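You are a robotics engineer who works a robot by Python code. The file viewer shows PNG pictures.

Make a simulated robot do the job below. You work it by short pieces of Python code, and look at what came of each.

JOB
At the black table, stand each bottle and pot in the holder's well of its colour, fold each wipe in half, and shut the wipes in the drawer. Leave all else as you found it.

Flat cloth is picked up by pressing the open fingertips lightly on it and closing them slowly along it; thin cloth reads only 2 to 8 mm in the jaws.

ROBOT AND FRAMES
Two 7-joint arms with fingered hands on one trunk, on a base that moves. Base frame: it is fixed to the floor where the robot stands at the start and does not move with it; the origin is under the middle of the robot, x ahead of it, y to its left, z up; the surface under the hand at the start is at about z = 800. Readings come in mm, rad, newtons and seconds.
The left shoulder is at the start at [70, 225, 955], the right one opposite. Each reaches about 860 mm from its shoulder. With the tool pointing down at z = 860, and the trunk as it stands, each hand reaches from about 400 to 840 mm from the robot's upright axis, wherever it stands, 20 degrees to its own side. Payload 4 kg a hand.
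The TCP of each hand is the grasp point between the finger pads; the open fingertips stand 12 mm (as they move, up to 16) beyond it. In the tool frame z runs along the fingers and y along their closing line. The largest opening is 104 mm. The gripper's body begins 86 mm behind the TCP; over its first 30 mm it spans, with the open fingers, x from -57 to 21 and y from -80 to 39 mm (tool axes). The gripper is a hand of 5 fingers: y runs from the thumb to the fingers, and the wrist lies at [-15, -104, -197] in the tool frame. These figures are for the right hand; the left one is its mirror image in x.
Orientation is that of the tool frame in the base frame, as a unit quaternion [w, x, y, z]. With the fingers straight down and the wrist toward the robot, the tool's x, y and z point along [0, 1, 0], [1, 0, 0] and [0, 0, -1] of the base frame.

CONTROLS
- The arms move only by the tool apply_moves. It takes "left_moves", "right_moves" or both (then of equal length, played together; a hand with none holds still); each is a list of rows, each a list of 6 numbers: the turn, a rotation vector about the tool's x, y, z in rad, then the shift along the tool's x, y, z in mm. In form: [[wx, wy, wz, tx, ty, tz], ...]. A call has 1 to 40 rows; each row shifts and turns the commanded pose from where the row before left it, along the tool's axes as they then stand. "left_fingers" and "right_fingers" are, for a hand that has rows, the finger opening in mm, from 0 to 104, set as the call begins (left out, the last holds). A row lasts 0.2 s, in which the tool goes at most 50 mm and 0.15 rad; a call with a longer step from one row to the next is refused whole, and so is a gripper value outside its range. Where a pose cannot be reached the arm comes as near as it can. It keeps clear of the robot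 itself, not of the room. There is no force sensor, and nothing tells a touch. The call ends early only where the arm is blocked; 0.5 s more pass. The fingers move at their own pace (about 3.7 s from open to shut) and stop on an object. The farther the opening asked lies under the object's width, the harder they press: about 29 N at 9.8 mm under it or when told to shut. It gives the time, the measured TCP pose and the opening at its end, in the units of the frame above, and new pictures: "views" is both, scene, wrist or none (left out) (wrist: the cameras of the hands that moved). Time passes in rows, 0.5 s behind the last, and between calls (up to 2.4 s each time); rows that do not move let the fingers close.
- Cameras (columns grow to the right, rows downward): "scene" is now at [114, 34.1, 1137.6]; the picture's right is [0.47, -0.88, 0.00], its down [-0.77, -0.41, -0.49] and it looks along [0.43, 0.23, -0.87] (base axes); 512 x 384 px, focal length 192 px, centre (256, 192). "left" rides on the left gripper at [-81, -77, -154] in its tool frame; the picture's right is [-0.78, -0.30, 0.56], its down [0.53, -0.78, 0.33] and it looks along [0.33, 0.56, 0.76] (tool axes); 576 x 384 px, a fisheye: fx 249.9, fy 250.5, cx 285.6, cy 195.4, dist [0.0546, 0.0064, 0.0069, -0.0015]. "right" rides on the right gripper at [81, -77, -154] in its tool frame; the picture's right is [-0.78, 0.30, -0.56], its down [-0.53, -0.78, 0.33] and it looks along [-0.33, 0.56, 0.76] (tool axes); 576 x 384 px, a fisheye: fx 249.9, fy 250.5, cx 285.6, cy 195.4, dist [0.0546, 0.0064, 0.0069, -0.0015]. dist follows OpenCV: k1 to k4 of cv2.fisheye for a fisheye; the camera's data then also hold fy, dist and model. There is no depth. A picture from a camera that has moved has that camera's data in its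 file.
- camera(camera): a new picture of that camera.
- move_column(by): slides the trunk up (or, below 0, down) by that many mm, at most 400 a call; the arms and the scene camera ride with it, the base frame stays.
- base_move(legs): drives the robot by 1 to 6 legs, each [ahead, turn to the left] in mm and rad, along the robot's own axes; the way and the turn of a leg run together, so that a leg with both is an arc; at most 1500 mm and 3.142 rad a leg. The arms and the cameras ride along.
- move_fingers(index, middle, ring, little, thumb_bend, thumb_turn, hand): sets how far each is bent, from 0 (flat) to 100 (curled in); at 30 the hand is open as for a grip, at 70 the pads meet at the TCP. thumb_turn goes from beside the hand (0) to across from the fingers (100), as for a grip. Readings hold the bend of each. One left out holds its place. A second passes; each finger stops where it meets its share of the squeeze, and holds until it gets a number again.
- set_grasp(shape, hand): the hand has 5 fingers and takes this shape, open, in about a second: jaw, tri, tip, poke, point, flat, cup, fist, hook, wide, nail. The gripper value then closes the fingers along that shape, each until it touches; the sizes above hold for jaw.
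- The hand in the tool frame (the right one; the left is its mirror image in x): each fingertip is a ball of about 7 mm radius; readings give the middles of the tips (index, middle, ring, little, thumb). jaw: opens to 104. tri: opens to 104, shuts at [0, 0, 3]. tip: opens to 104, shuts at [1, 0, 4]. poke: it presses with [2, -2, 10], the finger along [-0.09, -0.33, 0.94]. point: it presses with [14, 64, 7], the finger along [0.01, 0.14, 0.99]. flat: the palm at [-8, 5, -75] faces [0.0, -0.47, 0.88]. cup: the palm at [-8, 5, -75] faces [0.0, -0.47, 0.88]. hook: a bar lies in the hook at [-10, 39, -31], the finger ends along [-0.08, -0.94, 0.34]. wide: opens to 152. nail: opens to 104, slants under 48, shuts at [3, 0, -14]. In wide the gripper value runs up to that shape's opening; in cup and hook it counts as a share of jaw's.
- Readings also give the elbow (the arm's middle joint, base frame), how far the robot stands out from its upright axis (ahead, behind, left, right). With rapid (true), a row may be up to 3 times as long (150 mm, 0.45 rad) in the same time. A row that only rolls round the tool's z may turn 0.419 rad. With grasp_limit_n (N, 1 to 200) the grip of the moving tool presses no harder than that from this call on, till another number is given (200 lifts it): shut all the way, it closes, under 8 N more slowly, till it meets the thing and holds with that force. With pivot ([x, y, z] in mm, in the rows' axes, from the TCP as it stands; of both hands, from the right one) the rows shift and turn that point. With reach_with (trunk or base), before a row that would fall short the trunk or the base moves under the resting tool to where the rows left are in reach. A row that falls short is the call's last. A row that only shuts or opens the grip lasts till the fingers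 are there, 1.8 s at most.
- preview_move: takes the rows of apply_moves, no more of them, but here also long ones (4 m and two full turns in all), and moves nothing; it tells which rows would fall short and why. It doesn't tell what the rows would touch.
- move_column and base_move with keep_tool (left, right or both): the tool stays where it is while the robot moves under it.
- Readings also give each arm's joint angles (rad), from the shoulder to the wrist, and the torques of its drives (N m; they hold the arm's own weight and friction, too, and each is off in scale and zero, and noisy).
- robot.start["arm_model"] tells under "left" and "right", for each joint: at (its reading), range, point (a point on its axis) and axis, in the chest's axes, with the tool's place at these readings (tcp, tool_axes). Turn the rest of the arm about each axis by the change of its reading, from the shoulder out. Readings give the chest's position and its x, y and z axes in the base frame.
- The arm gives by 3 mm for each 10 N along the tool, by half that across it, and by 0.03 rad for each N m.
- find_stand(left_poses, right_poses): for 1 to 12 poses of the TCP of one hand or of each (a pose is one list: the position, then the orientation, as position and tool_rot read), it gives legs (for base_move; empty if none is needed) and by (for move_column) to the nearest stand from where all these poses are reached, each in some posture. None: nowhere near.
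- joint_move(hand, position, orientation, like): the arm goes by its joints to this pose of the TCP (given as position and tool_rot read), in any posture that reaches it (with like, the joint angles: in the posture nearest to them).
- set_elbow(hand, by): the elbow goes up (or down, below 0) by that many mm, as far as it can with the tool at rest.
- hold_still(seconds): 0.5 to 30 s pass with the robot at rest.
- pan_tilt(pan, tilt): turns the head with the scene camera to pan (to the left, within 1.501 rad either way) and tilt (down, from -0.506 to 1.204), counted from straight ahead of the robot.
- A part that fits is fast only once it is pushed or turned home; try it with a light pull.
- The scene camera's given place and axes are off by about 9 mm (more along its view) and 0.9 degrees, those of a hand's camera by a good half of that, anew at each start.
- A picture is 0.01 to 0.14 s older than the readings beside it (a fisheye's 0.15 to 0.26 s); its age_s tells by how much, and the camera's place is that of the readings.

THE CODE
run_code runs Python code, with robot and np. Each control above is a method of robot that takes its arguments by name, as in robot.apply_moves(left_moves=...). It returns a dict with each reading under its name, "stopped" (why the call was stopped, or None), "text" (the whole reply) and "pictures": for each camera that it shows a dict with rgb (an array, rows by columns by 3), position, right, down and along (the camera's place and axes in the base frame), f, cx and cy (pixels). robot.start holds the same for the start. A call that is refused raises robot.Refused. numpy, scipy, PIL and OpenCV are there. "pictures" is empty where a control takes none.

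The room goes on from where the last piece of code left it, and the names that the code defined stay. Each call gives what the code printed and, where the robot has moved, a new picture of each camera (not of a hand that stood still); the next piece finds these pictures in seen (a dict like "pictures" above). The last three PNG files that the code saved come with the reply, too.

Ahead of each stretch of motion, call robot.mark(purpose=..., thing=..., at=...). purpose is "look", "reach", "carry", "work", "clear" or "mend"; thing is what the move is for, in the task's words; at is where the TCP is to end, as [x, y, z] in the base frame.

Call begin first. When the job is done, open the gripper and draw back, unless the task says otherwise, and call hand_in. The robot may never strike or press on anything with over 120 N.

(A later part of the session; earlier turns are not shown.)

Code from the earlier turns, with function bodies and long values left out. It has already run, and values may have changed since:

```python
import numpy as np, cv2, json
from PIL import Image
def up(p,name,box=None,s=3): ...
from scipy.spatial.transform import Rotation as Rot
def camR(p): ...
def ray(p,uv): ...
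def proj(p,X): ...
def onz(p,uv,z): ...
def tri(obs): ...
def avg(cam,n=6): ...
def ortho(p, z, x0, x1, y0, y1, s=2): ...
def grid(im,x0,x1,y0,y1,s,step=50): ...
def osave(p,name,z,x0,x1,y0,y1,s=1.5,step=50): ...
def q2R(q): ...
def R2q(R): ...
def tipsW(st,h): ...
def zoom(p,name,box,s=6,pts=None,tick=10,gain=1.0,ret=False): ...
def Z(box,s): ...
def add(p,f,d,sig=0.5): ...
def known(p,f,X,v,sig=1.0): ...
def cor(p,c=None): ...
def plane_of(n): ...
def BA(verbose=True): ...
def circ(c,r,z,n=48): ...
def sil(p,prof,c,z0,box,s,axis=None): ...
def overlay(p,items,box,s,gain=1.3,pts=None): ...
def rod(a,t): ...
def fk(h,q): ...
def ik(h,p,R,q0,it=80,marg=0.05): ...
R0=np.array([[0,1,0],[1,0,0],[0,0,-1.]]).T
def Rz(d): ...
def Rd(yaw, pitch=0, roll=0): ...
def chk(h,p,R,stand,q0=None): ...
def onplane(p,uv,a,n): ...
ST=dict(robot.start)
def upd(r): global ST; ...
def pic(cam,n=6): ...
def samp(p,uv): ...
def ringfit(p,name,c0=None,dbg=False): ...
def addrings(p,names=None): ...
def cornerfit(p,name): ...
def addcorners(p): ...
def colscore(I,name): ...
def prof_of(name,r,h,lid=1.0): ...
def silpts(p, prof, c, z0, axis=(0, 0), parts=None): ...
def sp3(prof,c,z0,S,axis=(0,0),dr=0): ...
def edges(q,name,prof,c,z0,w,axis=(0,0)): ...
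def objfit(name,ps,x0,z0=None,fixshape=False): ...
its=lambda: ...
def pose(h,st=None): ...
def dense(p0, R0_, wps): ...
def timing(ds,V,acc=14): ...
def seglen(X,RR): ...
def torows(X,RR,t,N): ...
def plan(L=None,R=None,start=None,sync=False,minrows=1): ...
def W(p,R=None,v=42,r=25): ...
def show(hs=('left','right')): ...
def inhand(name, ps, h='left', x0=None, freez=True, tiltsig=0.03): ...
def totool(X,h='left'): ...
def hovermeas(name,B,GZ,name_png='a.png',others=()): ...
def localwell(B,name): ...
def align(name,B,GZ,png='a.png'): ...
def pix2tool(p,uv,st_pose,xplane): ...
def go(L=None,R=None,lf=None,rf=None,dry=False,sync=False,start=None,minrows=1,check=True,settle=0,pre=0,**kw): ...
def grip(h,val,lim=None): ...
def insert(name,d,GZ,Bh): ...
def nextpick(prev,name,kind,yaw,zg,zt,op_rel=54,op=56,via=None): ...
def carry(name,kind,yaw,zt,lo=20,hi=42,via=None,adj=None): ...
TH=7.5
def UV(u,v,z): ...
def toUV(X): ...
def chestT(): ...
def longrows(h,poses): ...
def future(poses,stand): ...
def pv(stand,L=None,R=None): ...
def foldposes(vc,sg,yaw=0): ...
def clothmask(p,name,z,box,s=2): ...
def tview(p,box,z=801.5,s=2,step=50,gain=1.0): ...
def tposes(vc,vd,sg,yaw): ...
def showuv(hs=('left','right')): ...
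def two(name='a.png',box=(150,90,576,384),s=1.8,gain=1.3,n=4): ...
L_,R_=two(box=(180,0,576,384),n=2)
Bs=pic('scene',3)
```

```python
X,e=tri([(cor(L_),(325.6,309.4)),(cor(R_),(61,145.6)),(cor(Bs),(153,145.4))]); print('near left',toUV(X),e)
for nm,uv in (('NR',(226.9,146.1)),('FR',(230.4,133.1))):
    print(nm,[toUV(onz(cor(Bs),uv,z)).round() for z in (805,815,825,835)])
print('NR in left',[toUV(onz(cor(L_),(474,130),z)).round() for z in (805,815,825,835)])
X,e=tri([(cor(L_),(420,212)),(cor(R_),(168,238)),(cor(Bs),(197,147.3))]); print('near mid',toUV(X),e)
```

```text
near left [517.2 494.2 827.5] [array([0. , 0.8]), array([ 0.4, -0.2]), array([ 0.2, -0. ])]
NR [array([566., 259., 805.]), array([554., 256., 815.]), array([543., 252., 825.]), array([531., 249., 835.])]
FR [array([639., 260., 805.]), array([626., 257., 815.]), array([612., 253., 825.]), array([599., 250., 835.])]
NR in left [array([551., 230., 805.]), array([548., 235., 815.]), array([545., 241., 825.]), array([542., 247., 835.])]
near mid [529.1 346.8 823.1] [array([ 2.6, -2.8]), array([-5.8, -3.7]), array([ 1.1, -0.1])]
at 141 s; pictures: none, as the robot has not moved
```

```python
def pair(pts,vL,vR,yL=-14,yR=12):
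    # pts: (u,z,pitch,dv,speed,radius)
    def Rm(y,pt): return Rz(TH)@Rot.from_euler('y',-pt,degrees=True).as_matrix()@Rz(y)@R0
    return dict(L=[W(UV(u,vL+dv,z),Rm(yL,pt),v=s,r=r) for u,z,pt,dv,s,r in pts],R=[W(UV(u,vR+dv,z),Rm(yR,pt),v=s,r=r) for u,z,pt,dv,s,r in pts])
lay=[(592,922,22,-2,20,12),(572,900,22,-3,14,15),(520,882,22,-3,16,25),(452,823,22,-3,16,0)]
go(**pair(lay,452.4,267.7),sync=True,dry=True)
```

```text
19 rows; every row is in reach
left fingertips at the last pose, as now bent (base frame): [[395.0, 498.0, 820.0], [396.0, 516.0, 823.0], [392.0, 532.0, 825.0], [390.0, 546.0, 838.0], [385.0, 506.0, 819.0]]
right fingertips at the last pose, as now bent (base frame): [[424.0, 330.0, 823.0], [411.0, 308.0, 820.0], [422.0, 295.0, 824.0], [424.0, 281.0, 838.0], [413.0, 322.0, 823.0]]
at 141 s; pictures: scene
```

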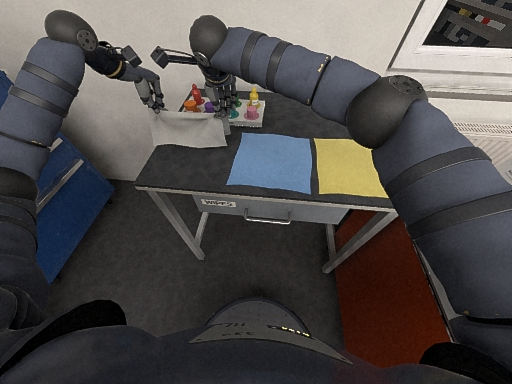

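```python
lay=[(586,922,22,-2,20,12),(568,899,22,-3,14,15),(518,882,22,-3,16,25),(452,823,22,-3,16,0)]
robot.mark(purpose='work',thing='white wipe',at=UV(452,449,823).tolist())
go(**pair(lay,452.4,267.7),sync=True,settle=2)
showuv(); print(ST['left_fingertips'],ST['right_fingertips'])
L_,R_=two(box=(180,0,576,384),n=2)
Image.fromarray(np.hstack([tview(p,(370,680,210,520),z=803,s=2.3,step=25,gain=1.2) for p in (L_,R_)])).save('b.png')
```

```text
left [389.2 504.  823.2] yaw/pitch/roll [-7.9 21.3  5. ] open 0.0 elbow [-59.0, 647.0, 1023.0] q [0.22, 1.49, -0.46, 2.13, 0.64, -0.55, 0.78]
right [413.3 321.1 823.5] yaw/pitch/roll [20.3 21.1 -4.6] open 0.0 elbow [331.0, -36.0, 1006.0] q [1.43, -0.09, -1.7, 1.65, -2.74, 1.55, -1.55]
t 145.4 base [-84.1, 86.6, 0.13] chest z 1054.5
left uv [451.7 448.9 823.2] ypr [-15.4  21.3   5. ] open 0.0 tips z [820.2 823.2 825.3 837.7 819.3] tq [7.65, 10.58, 6.84, 0.67, -0.43, 0.58, -0.01]
right uv [451.7 264.4 823.5] ypr [12.8 21.1 -4.6] open 0.0 tips z [823.5 820.8 824.7 838.8 824.5] tq [15.59, -1.52, 5.87, 0.94, -0.86, -0.01, 0.13]
[[-6.0, 5.7, 4.9], [12.0, 4.6, 2.9], [28.2, -0.3, 0.1], [41.7, 1.3, -11.4], [1.0, -5.6, 2.1]] [[6.6, 12.8, 4.4], [-10.7, -7.7, 0.8], [-27.0, -0.5, 0.7], [-42.3, 0.9, -12.7], [0.6, 0.7, -0.8]]
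at 145 s; pictures: scene, right, left, a.png, b.png
```

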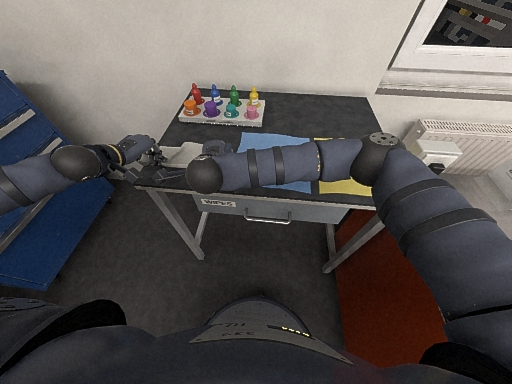

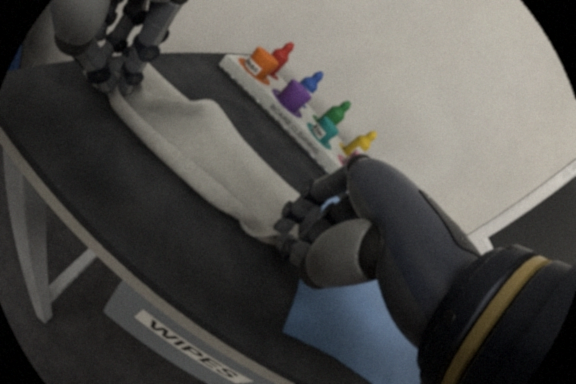

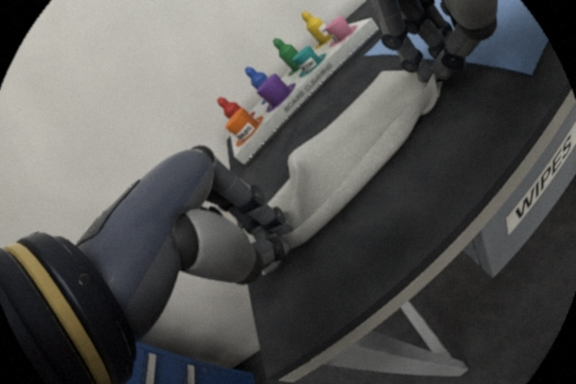

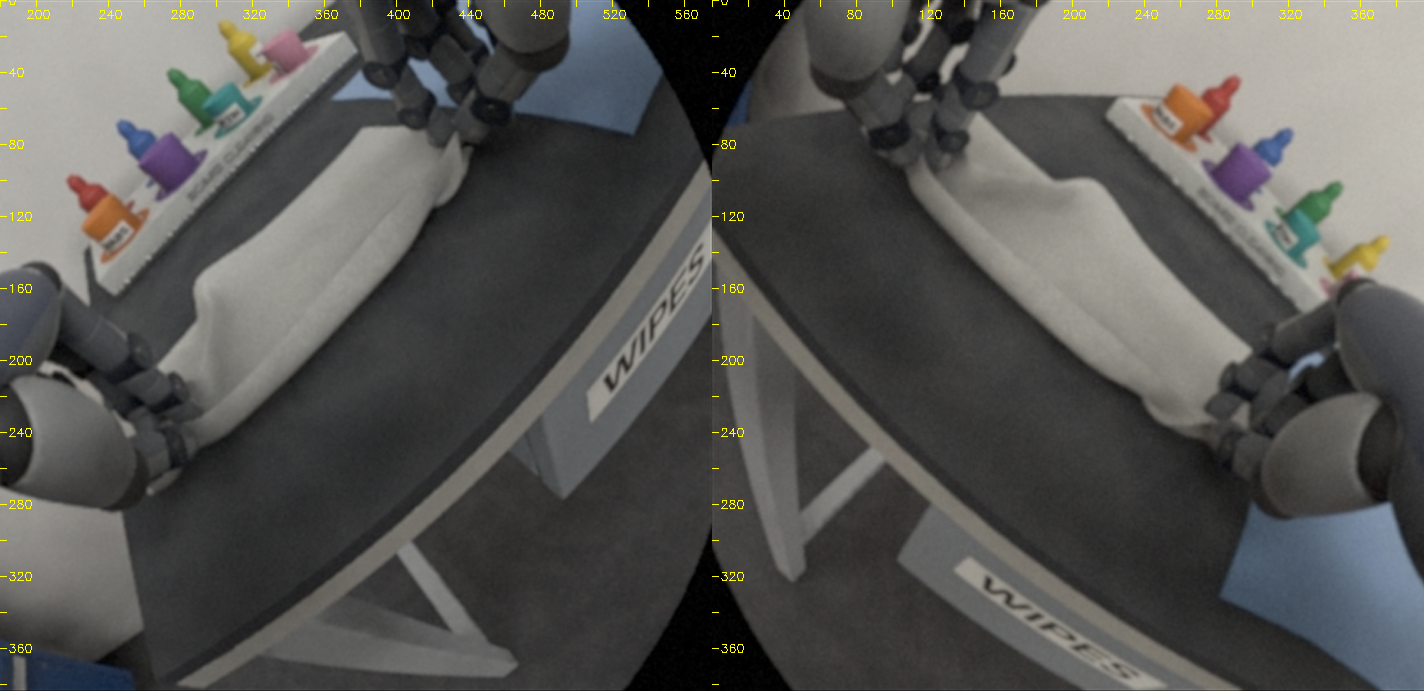

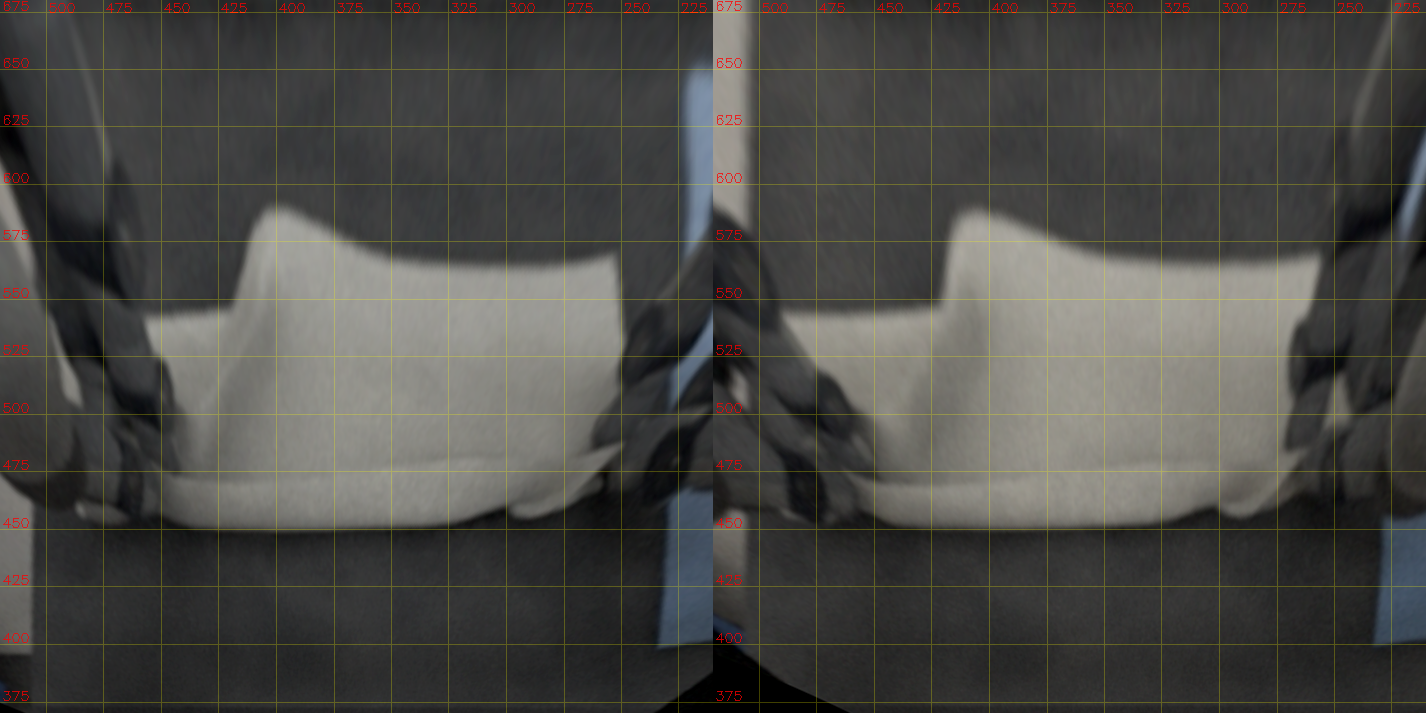

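```python
L_=pic('left',8); R_=pic('right',8)
zoom(L_,'a.png',(230,40,490,300),5,gain=1.3,tick=20); zoom(R_,'b.png',(60,30,330,280),5,gain=1.3,tick=20)
Bs=pic('scene',6); zoom(Bs,'c.png',(120,120,250,200),10,None,tick=20,gain=1.2)
```

```text
at 145 s; pictures: a.png, b.png, c.png
```

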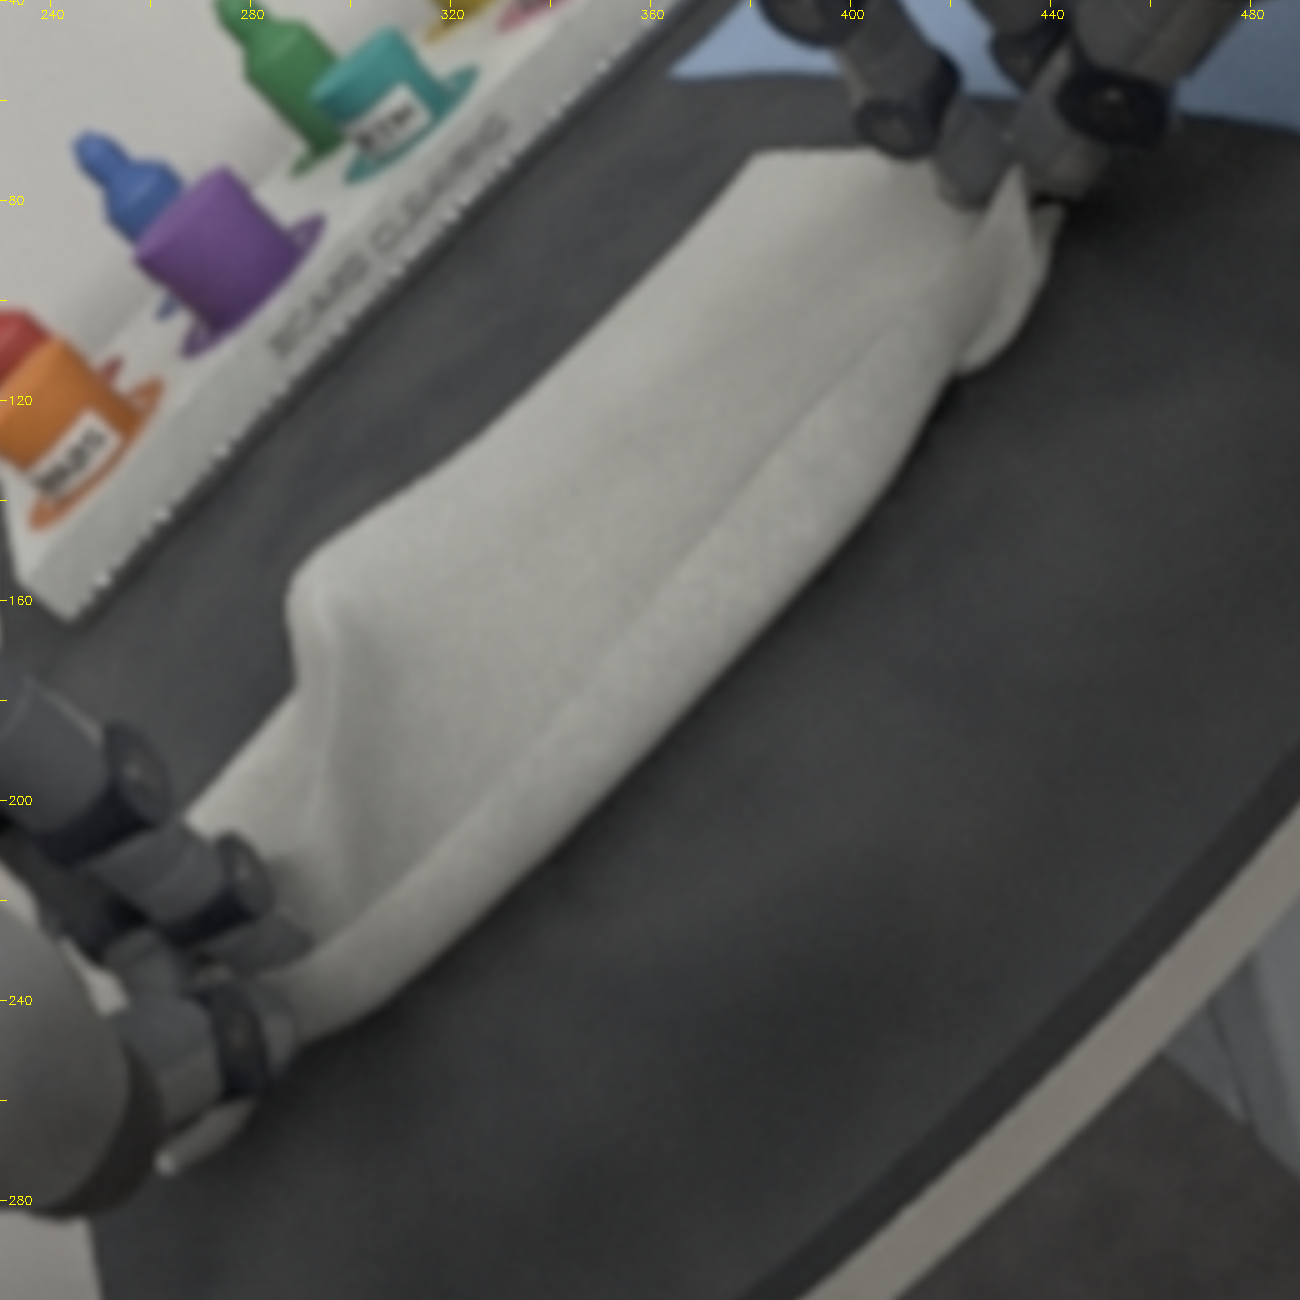

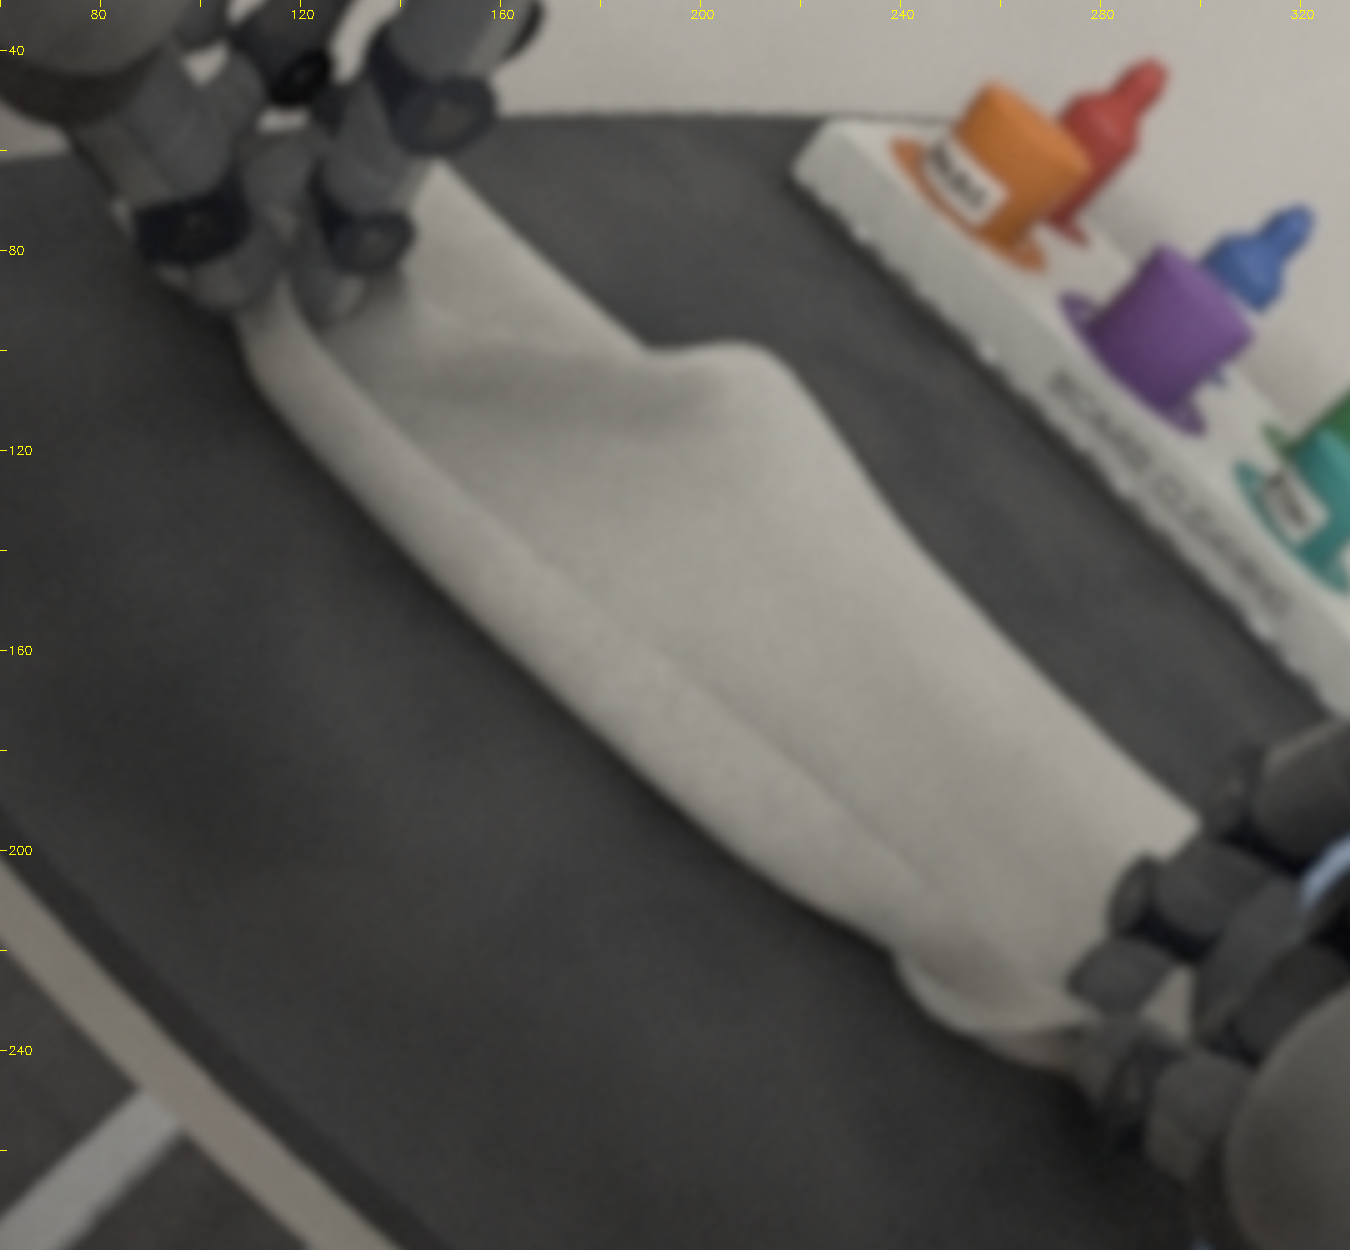

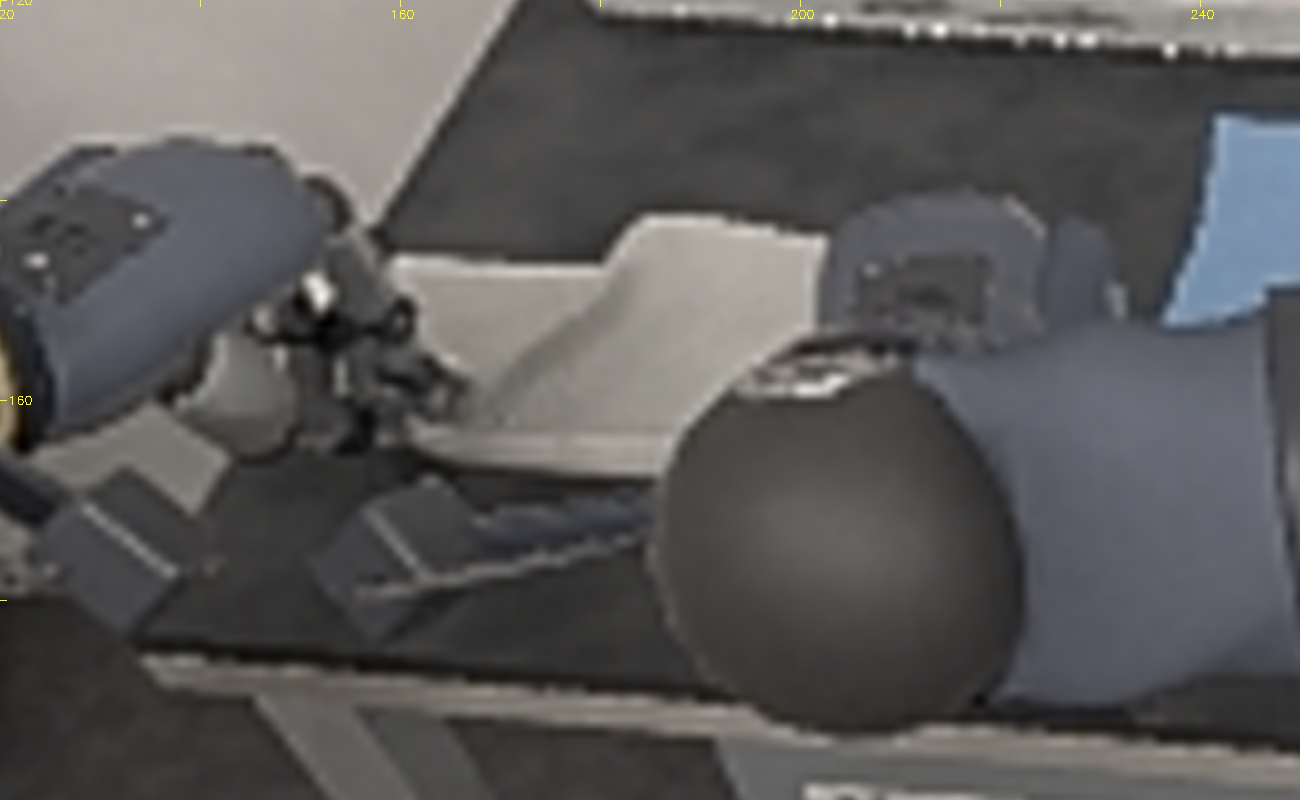

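```python
robot.mark(purpose='work',thing='white wipe',at=UV(437,449,821).tolist())
go(**pair([(437,821,22,0,8,0)],449.5,264),sync=True)
robot.mark(purpose='clear',thing='white wipe',at=UV(445,440,905).tolist())
go(**pair([(434,832,22,0,5,5),(432,860,16,0,14,15),(450,905,0,-10,30,0)],449.5,264),sync=True,pre=2,lf=60,rf=60,settle=1)
L_,R_=two(box=(180,0,576,384),n=3)
Bs=pic('scene',4)
Image.fromarray(np.hstack([tview(p,(370,680,210,520),z=803,s=2.3,step=25,gain=1.2) for p in (L_,R_)])).save('b.png')
zoom(Bs,'c.png',(120,120,250,200),10,None,tick=20,gain=1.2)
```

```text
left [374.2 502.  821.5] yaw/pitch/roll [-7.5 21.5  5.7] open 0.0 elbow [-66.0, 648.0, 1048.0] q [0.15, 1.57, -0.46, 2.19, 0.49, -0.52, 0.97]
right [399.2 318.5 820.5] yaw/pitch/roll [20.6 21.6 -5.1] open 0.0 elbow [330.0, -33.0, 1004.0] q [1.42, -0.1, -1.72, 1.68, -2.75, 1.59, -1.53]
t 146.4 base [-84.1, 86.6, 0.13] chest z 1054.5
left [389.7 495.  905. ] yaw/pitch/roll [-6.2 -0.2 -0.1] open 61.4 elbow [32.0, 628.0, 963.0] q [0.77, 1.14, -0.41, 1.96, 1.21, -1.44, 0.32]
right [413.5 310.5 905.3] yaw/pitch/roll [19.5 -0.   0.3] open 59.8 elbow [337.0, -49.0, 1079.9] q [1.64, -0.05, -1.5, 1.51, -2.13, 1.49, -1.78]
t 150.5 base [-84.1, 86.6, 0.13] chest z 1054.6
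at 150 s; pictures: scene, right, left, a.png, b.png, c.png
```

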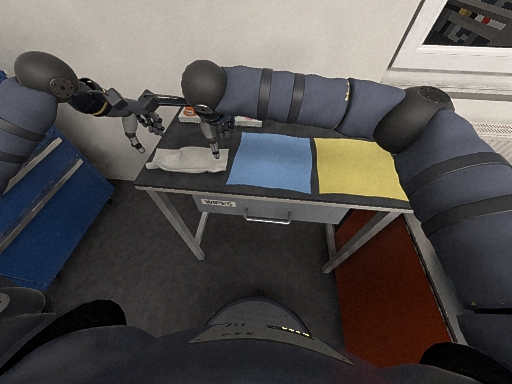

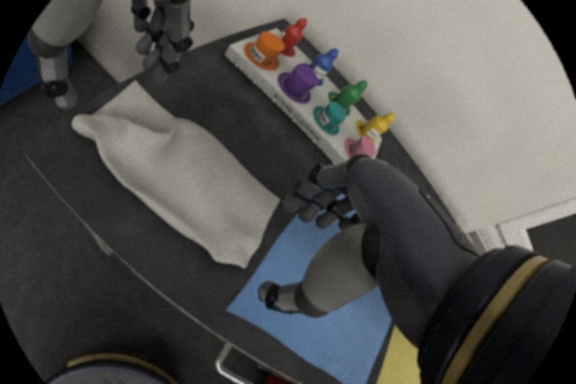

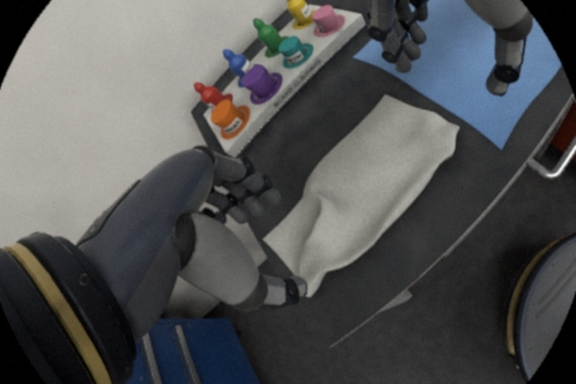

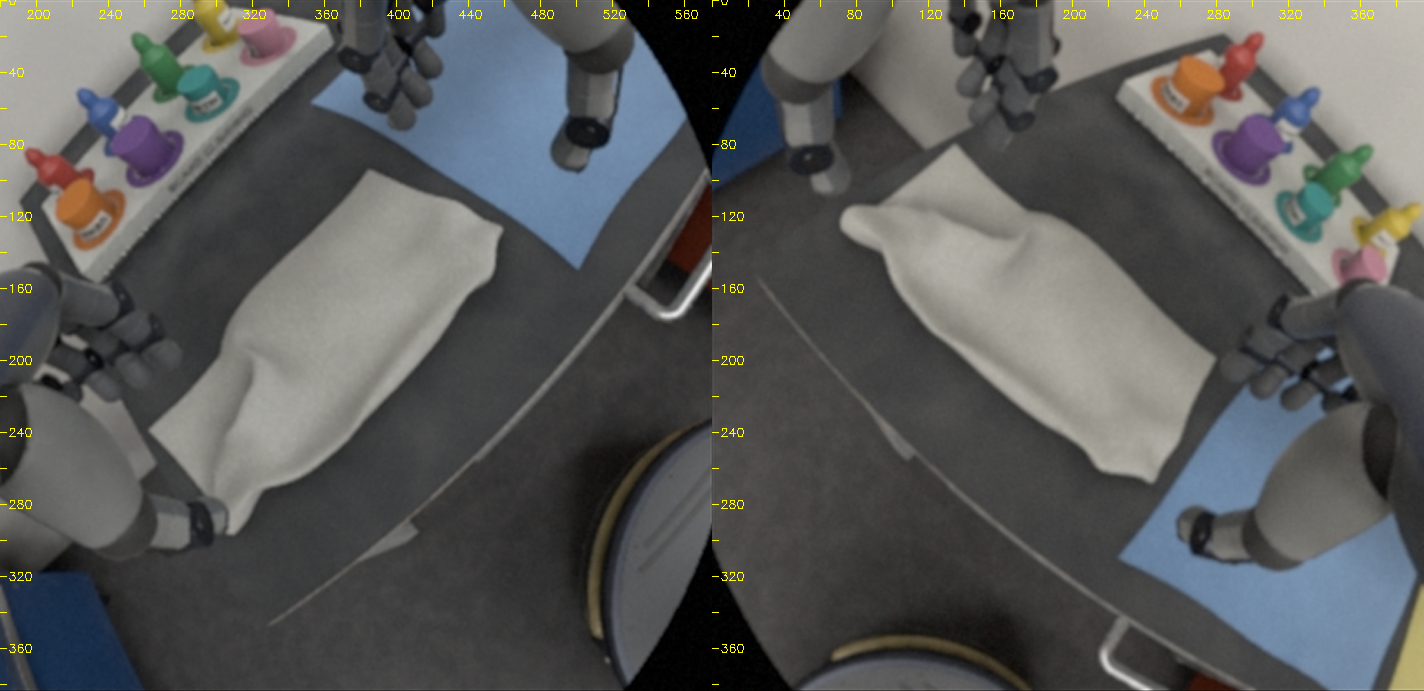

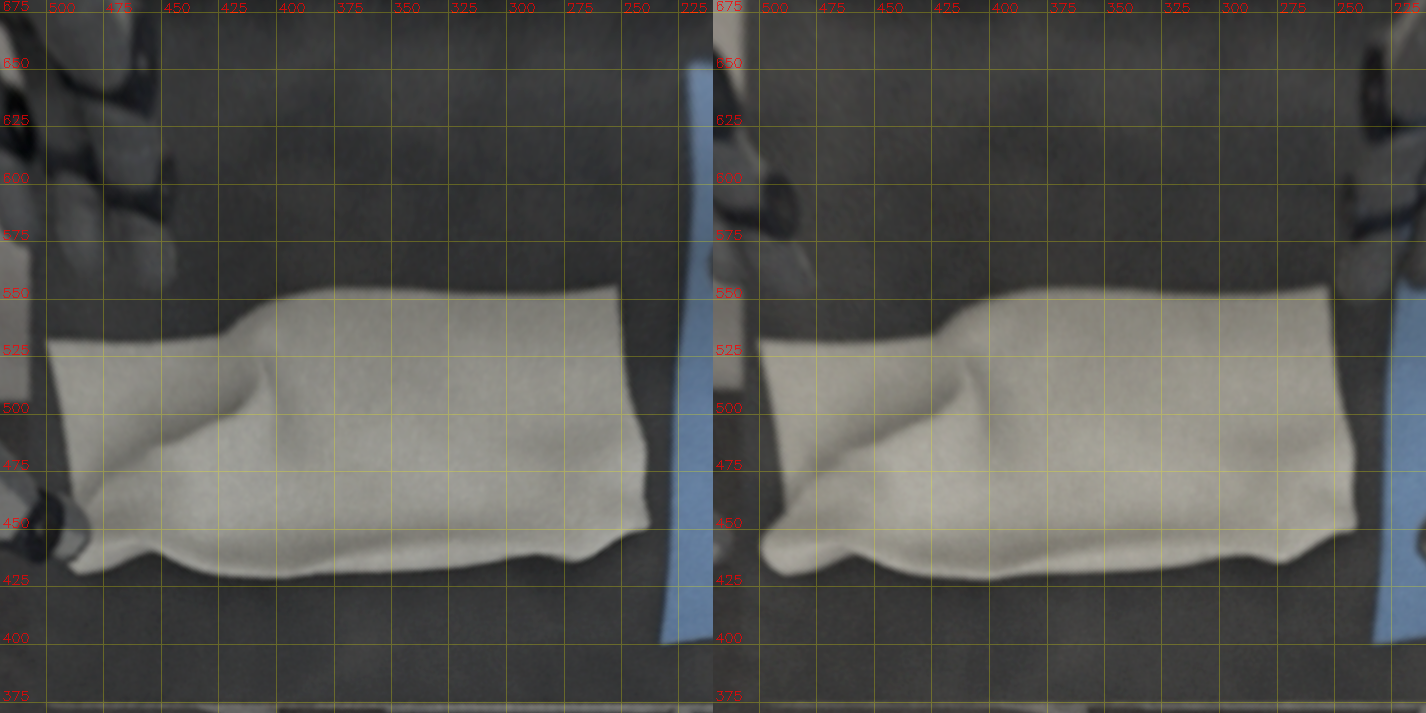

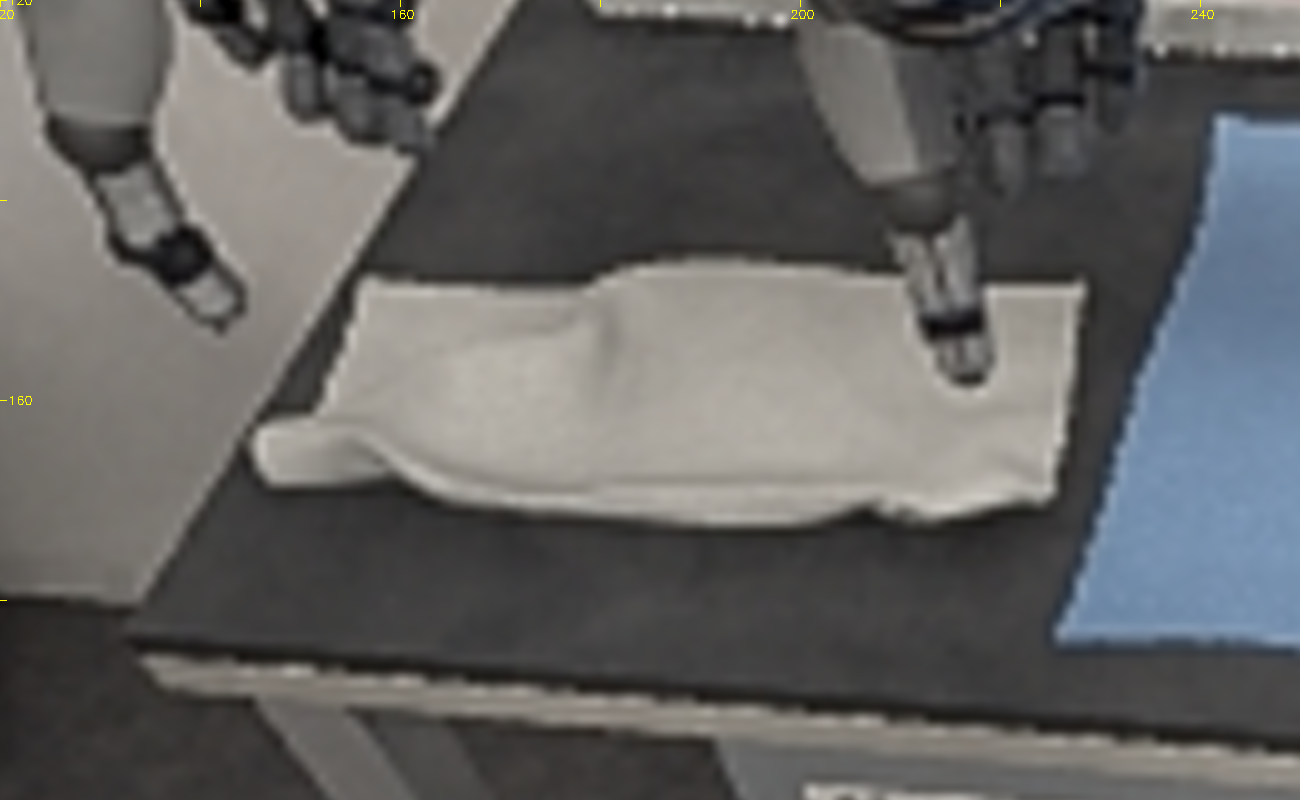

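```python
def press(pL,pR,yL,yR,op,zt=None,zp=809.3):
    wl=[W(UV(pL[0],pL[1],z),Rd(TH+yL),v=s,r=r) for z,s,r in ([(zt,42,40)] if zt else [])+[(822,26,0),(zp,7,0)]]
    wr=[W(UV(pR[0],pR[1],z),Rd(TH+yR),v=s,r=r) for z,s,r in ([(zt,42,40)] if zt else [])+[(822,26,0),(zp,7,0)]]
    return dict(L=wl,R=wr,lf=op,rf=op,sync=True,settle=1)
robot.mark(purpose='reach',thing='blue wipe',at=UV(529,187,811).tolist())
go(**press((529,187),(520,3),-11.5,6.5,84,zt=875))
showuv()
L_,R_=two(box=(180,0,576,384),n=2)
Bs=pic('scene',4); zoom(Bs,'c.png',(120,120,250,200),10,None,tick=20,gain=1.2)
```

```text
left [499.8 254.4 812.1] yaw/pitch/roll [-4.   0.4  0.3] open 85.0 elbow [194.0, 480.0, 888.0] q [0.95, 0.45, -0.87, 1.75, 0.6, -1.51, 0.7]
right [514.8  69.5 812.3] yaw/pitch/roll [14.1  0.5 -0.5] open 83.3 elbow [318.0, -263.0, 1030.0] q [1.48, 0.61, -1.6, 1.79, -2.26, 1.23, -1.95]
t 153.7 base [-84.1, 86.6, 0.13] chest z 1054.7
left uv [528.7 187.  812.1] ypr [-11.5   0.4   0.3] open 85.0 tips z [808.6 808.2 813.2 827.2 808.9] tq [13.46, 1.04, 4.09, 2.03, -0.17, 0.01, -0.03]
right uv [519.5   1.7 812.3] ypr [ 6.6  0.5 -0.5] open 83.3 tips z [808.8 808.2 813.1 828.5 808.8] tq [15.28, 0.22, 5.19, 0.95, -0.18, -0.23, 0.18]
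at 154 s; pictures: scene, right, left, a.png, c.png
```

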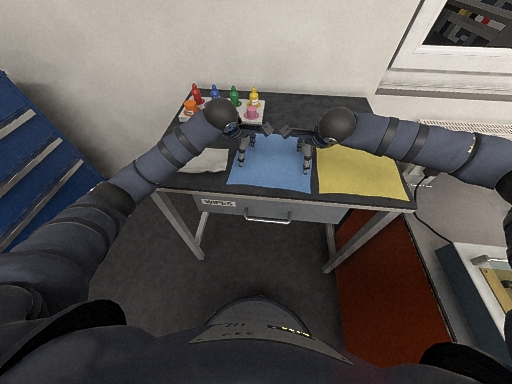

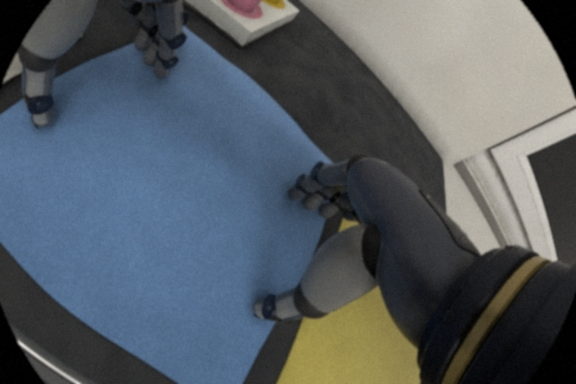

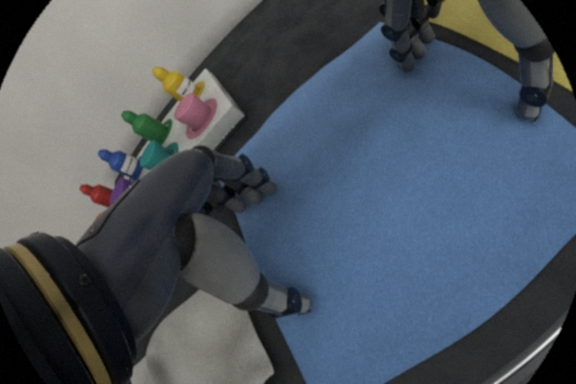

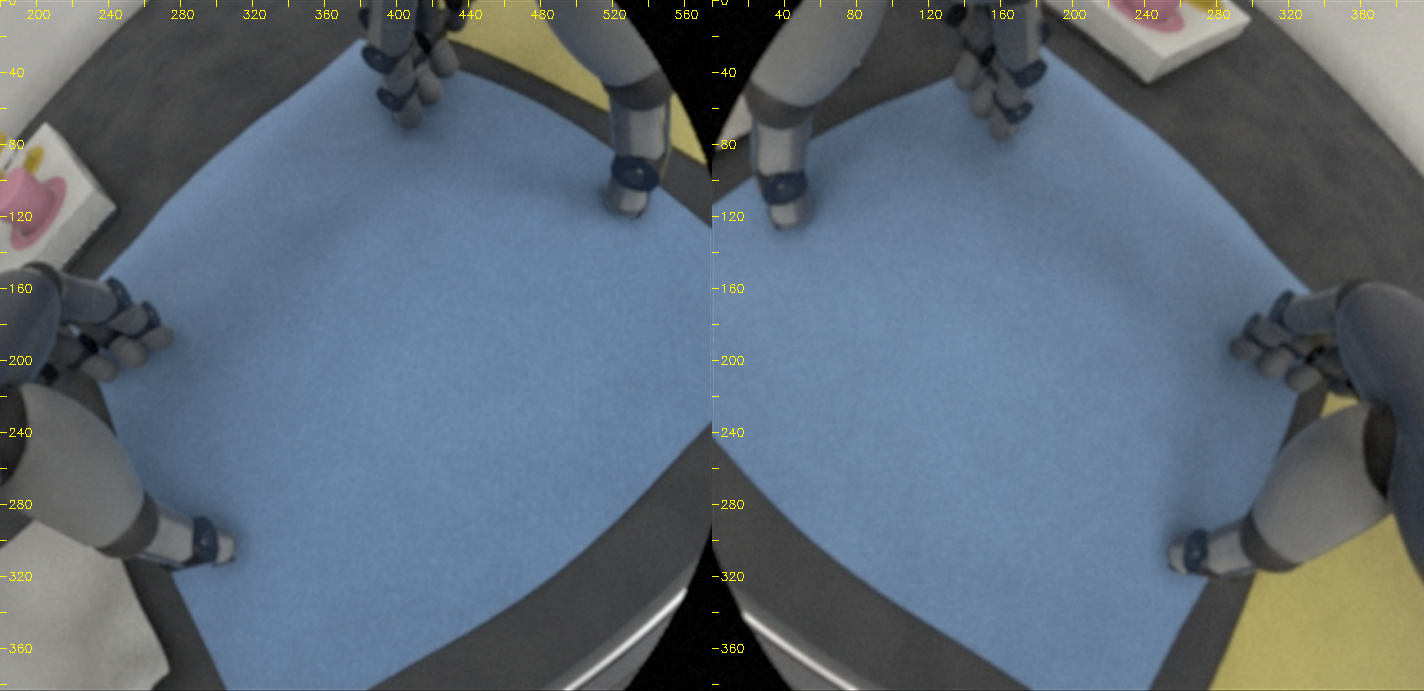

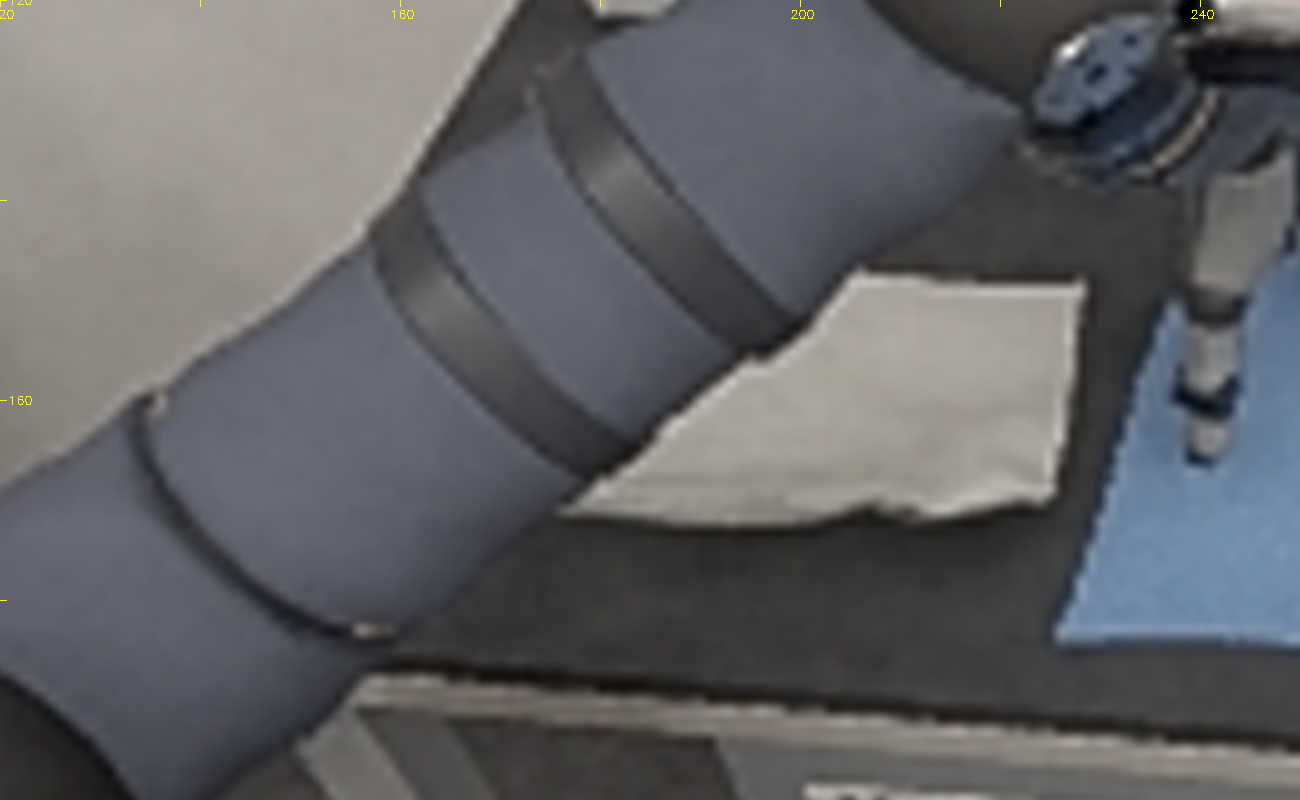

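```python
zoom(Bs,'c.png',(235,105,315,155),12,None,tick=20,gain=1.3)
robot.mark(purpose='work',thing='blue wipe',at=UV(529,187,811).tolist())
r=upd(robot.apply_moves(left_moves=[[0]*6]*22,right_moves=[[0]*6]*22,left_fingers=0,right_fingers=0,grasp_limit_n=25))
showuv(); print(ST['left_fingertips'],ST['right_fingertips'])
L_,R_=two(box=(180,0,576,384),n=1)
Image.fromarray(np.hstack([tview(p,(370,680,-60,250),z=803,s=2.3,step=25,gain=1.2) for p in (L_,R_)])).save('b.png')
```

```text
left uv [528.  186.6 812.5] ypr [-11.6   0.5   0. ] open 10.1 tips z [808.4 811.8 812.3 824.3 814.5] tq [13.38, 2.4, 4.21, 1.25, -0.6, -0.44, -0.1]
right uv [519.4   4.5 814.3] ypr [ 6.9  0.5 -0.3] open 4.9 tips z [811.4 810.2 814.6 826.9 815.4] tq [12.9, 1.23, 3.43, 0.19, 0.02, 0.64, -0.02]
[[-5.0, 13.1, 4.2], [11.2, 11.2, 0.8], [27.0, 10.2, 0.3], [42.3, 11.1, -11.7], [-1.9, 1.0, -2.0]] [[4.6, 12.4, 3.0], [-13.0, 1.9, 4.2], [-26.8, 3.5, -0.1], [-42.6, 6.1, -12.3], [3.7, -2.1, -1.1]]
at 159 s; pictures: scene, right, left, c.png, a.png, b.png
```

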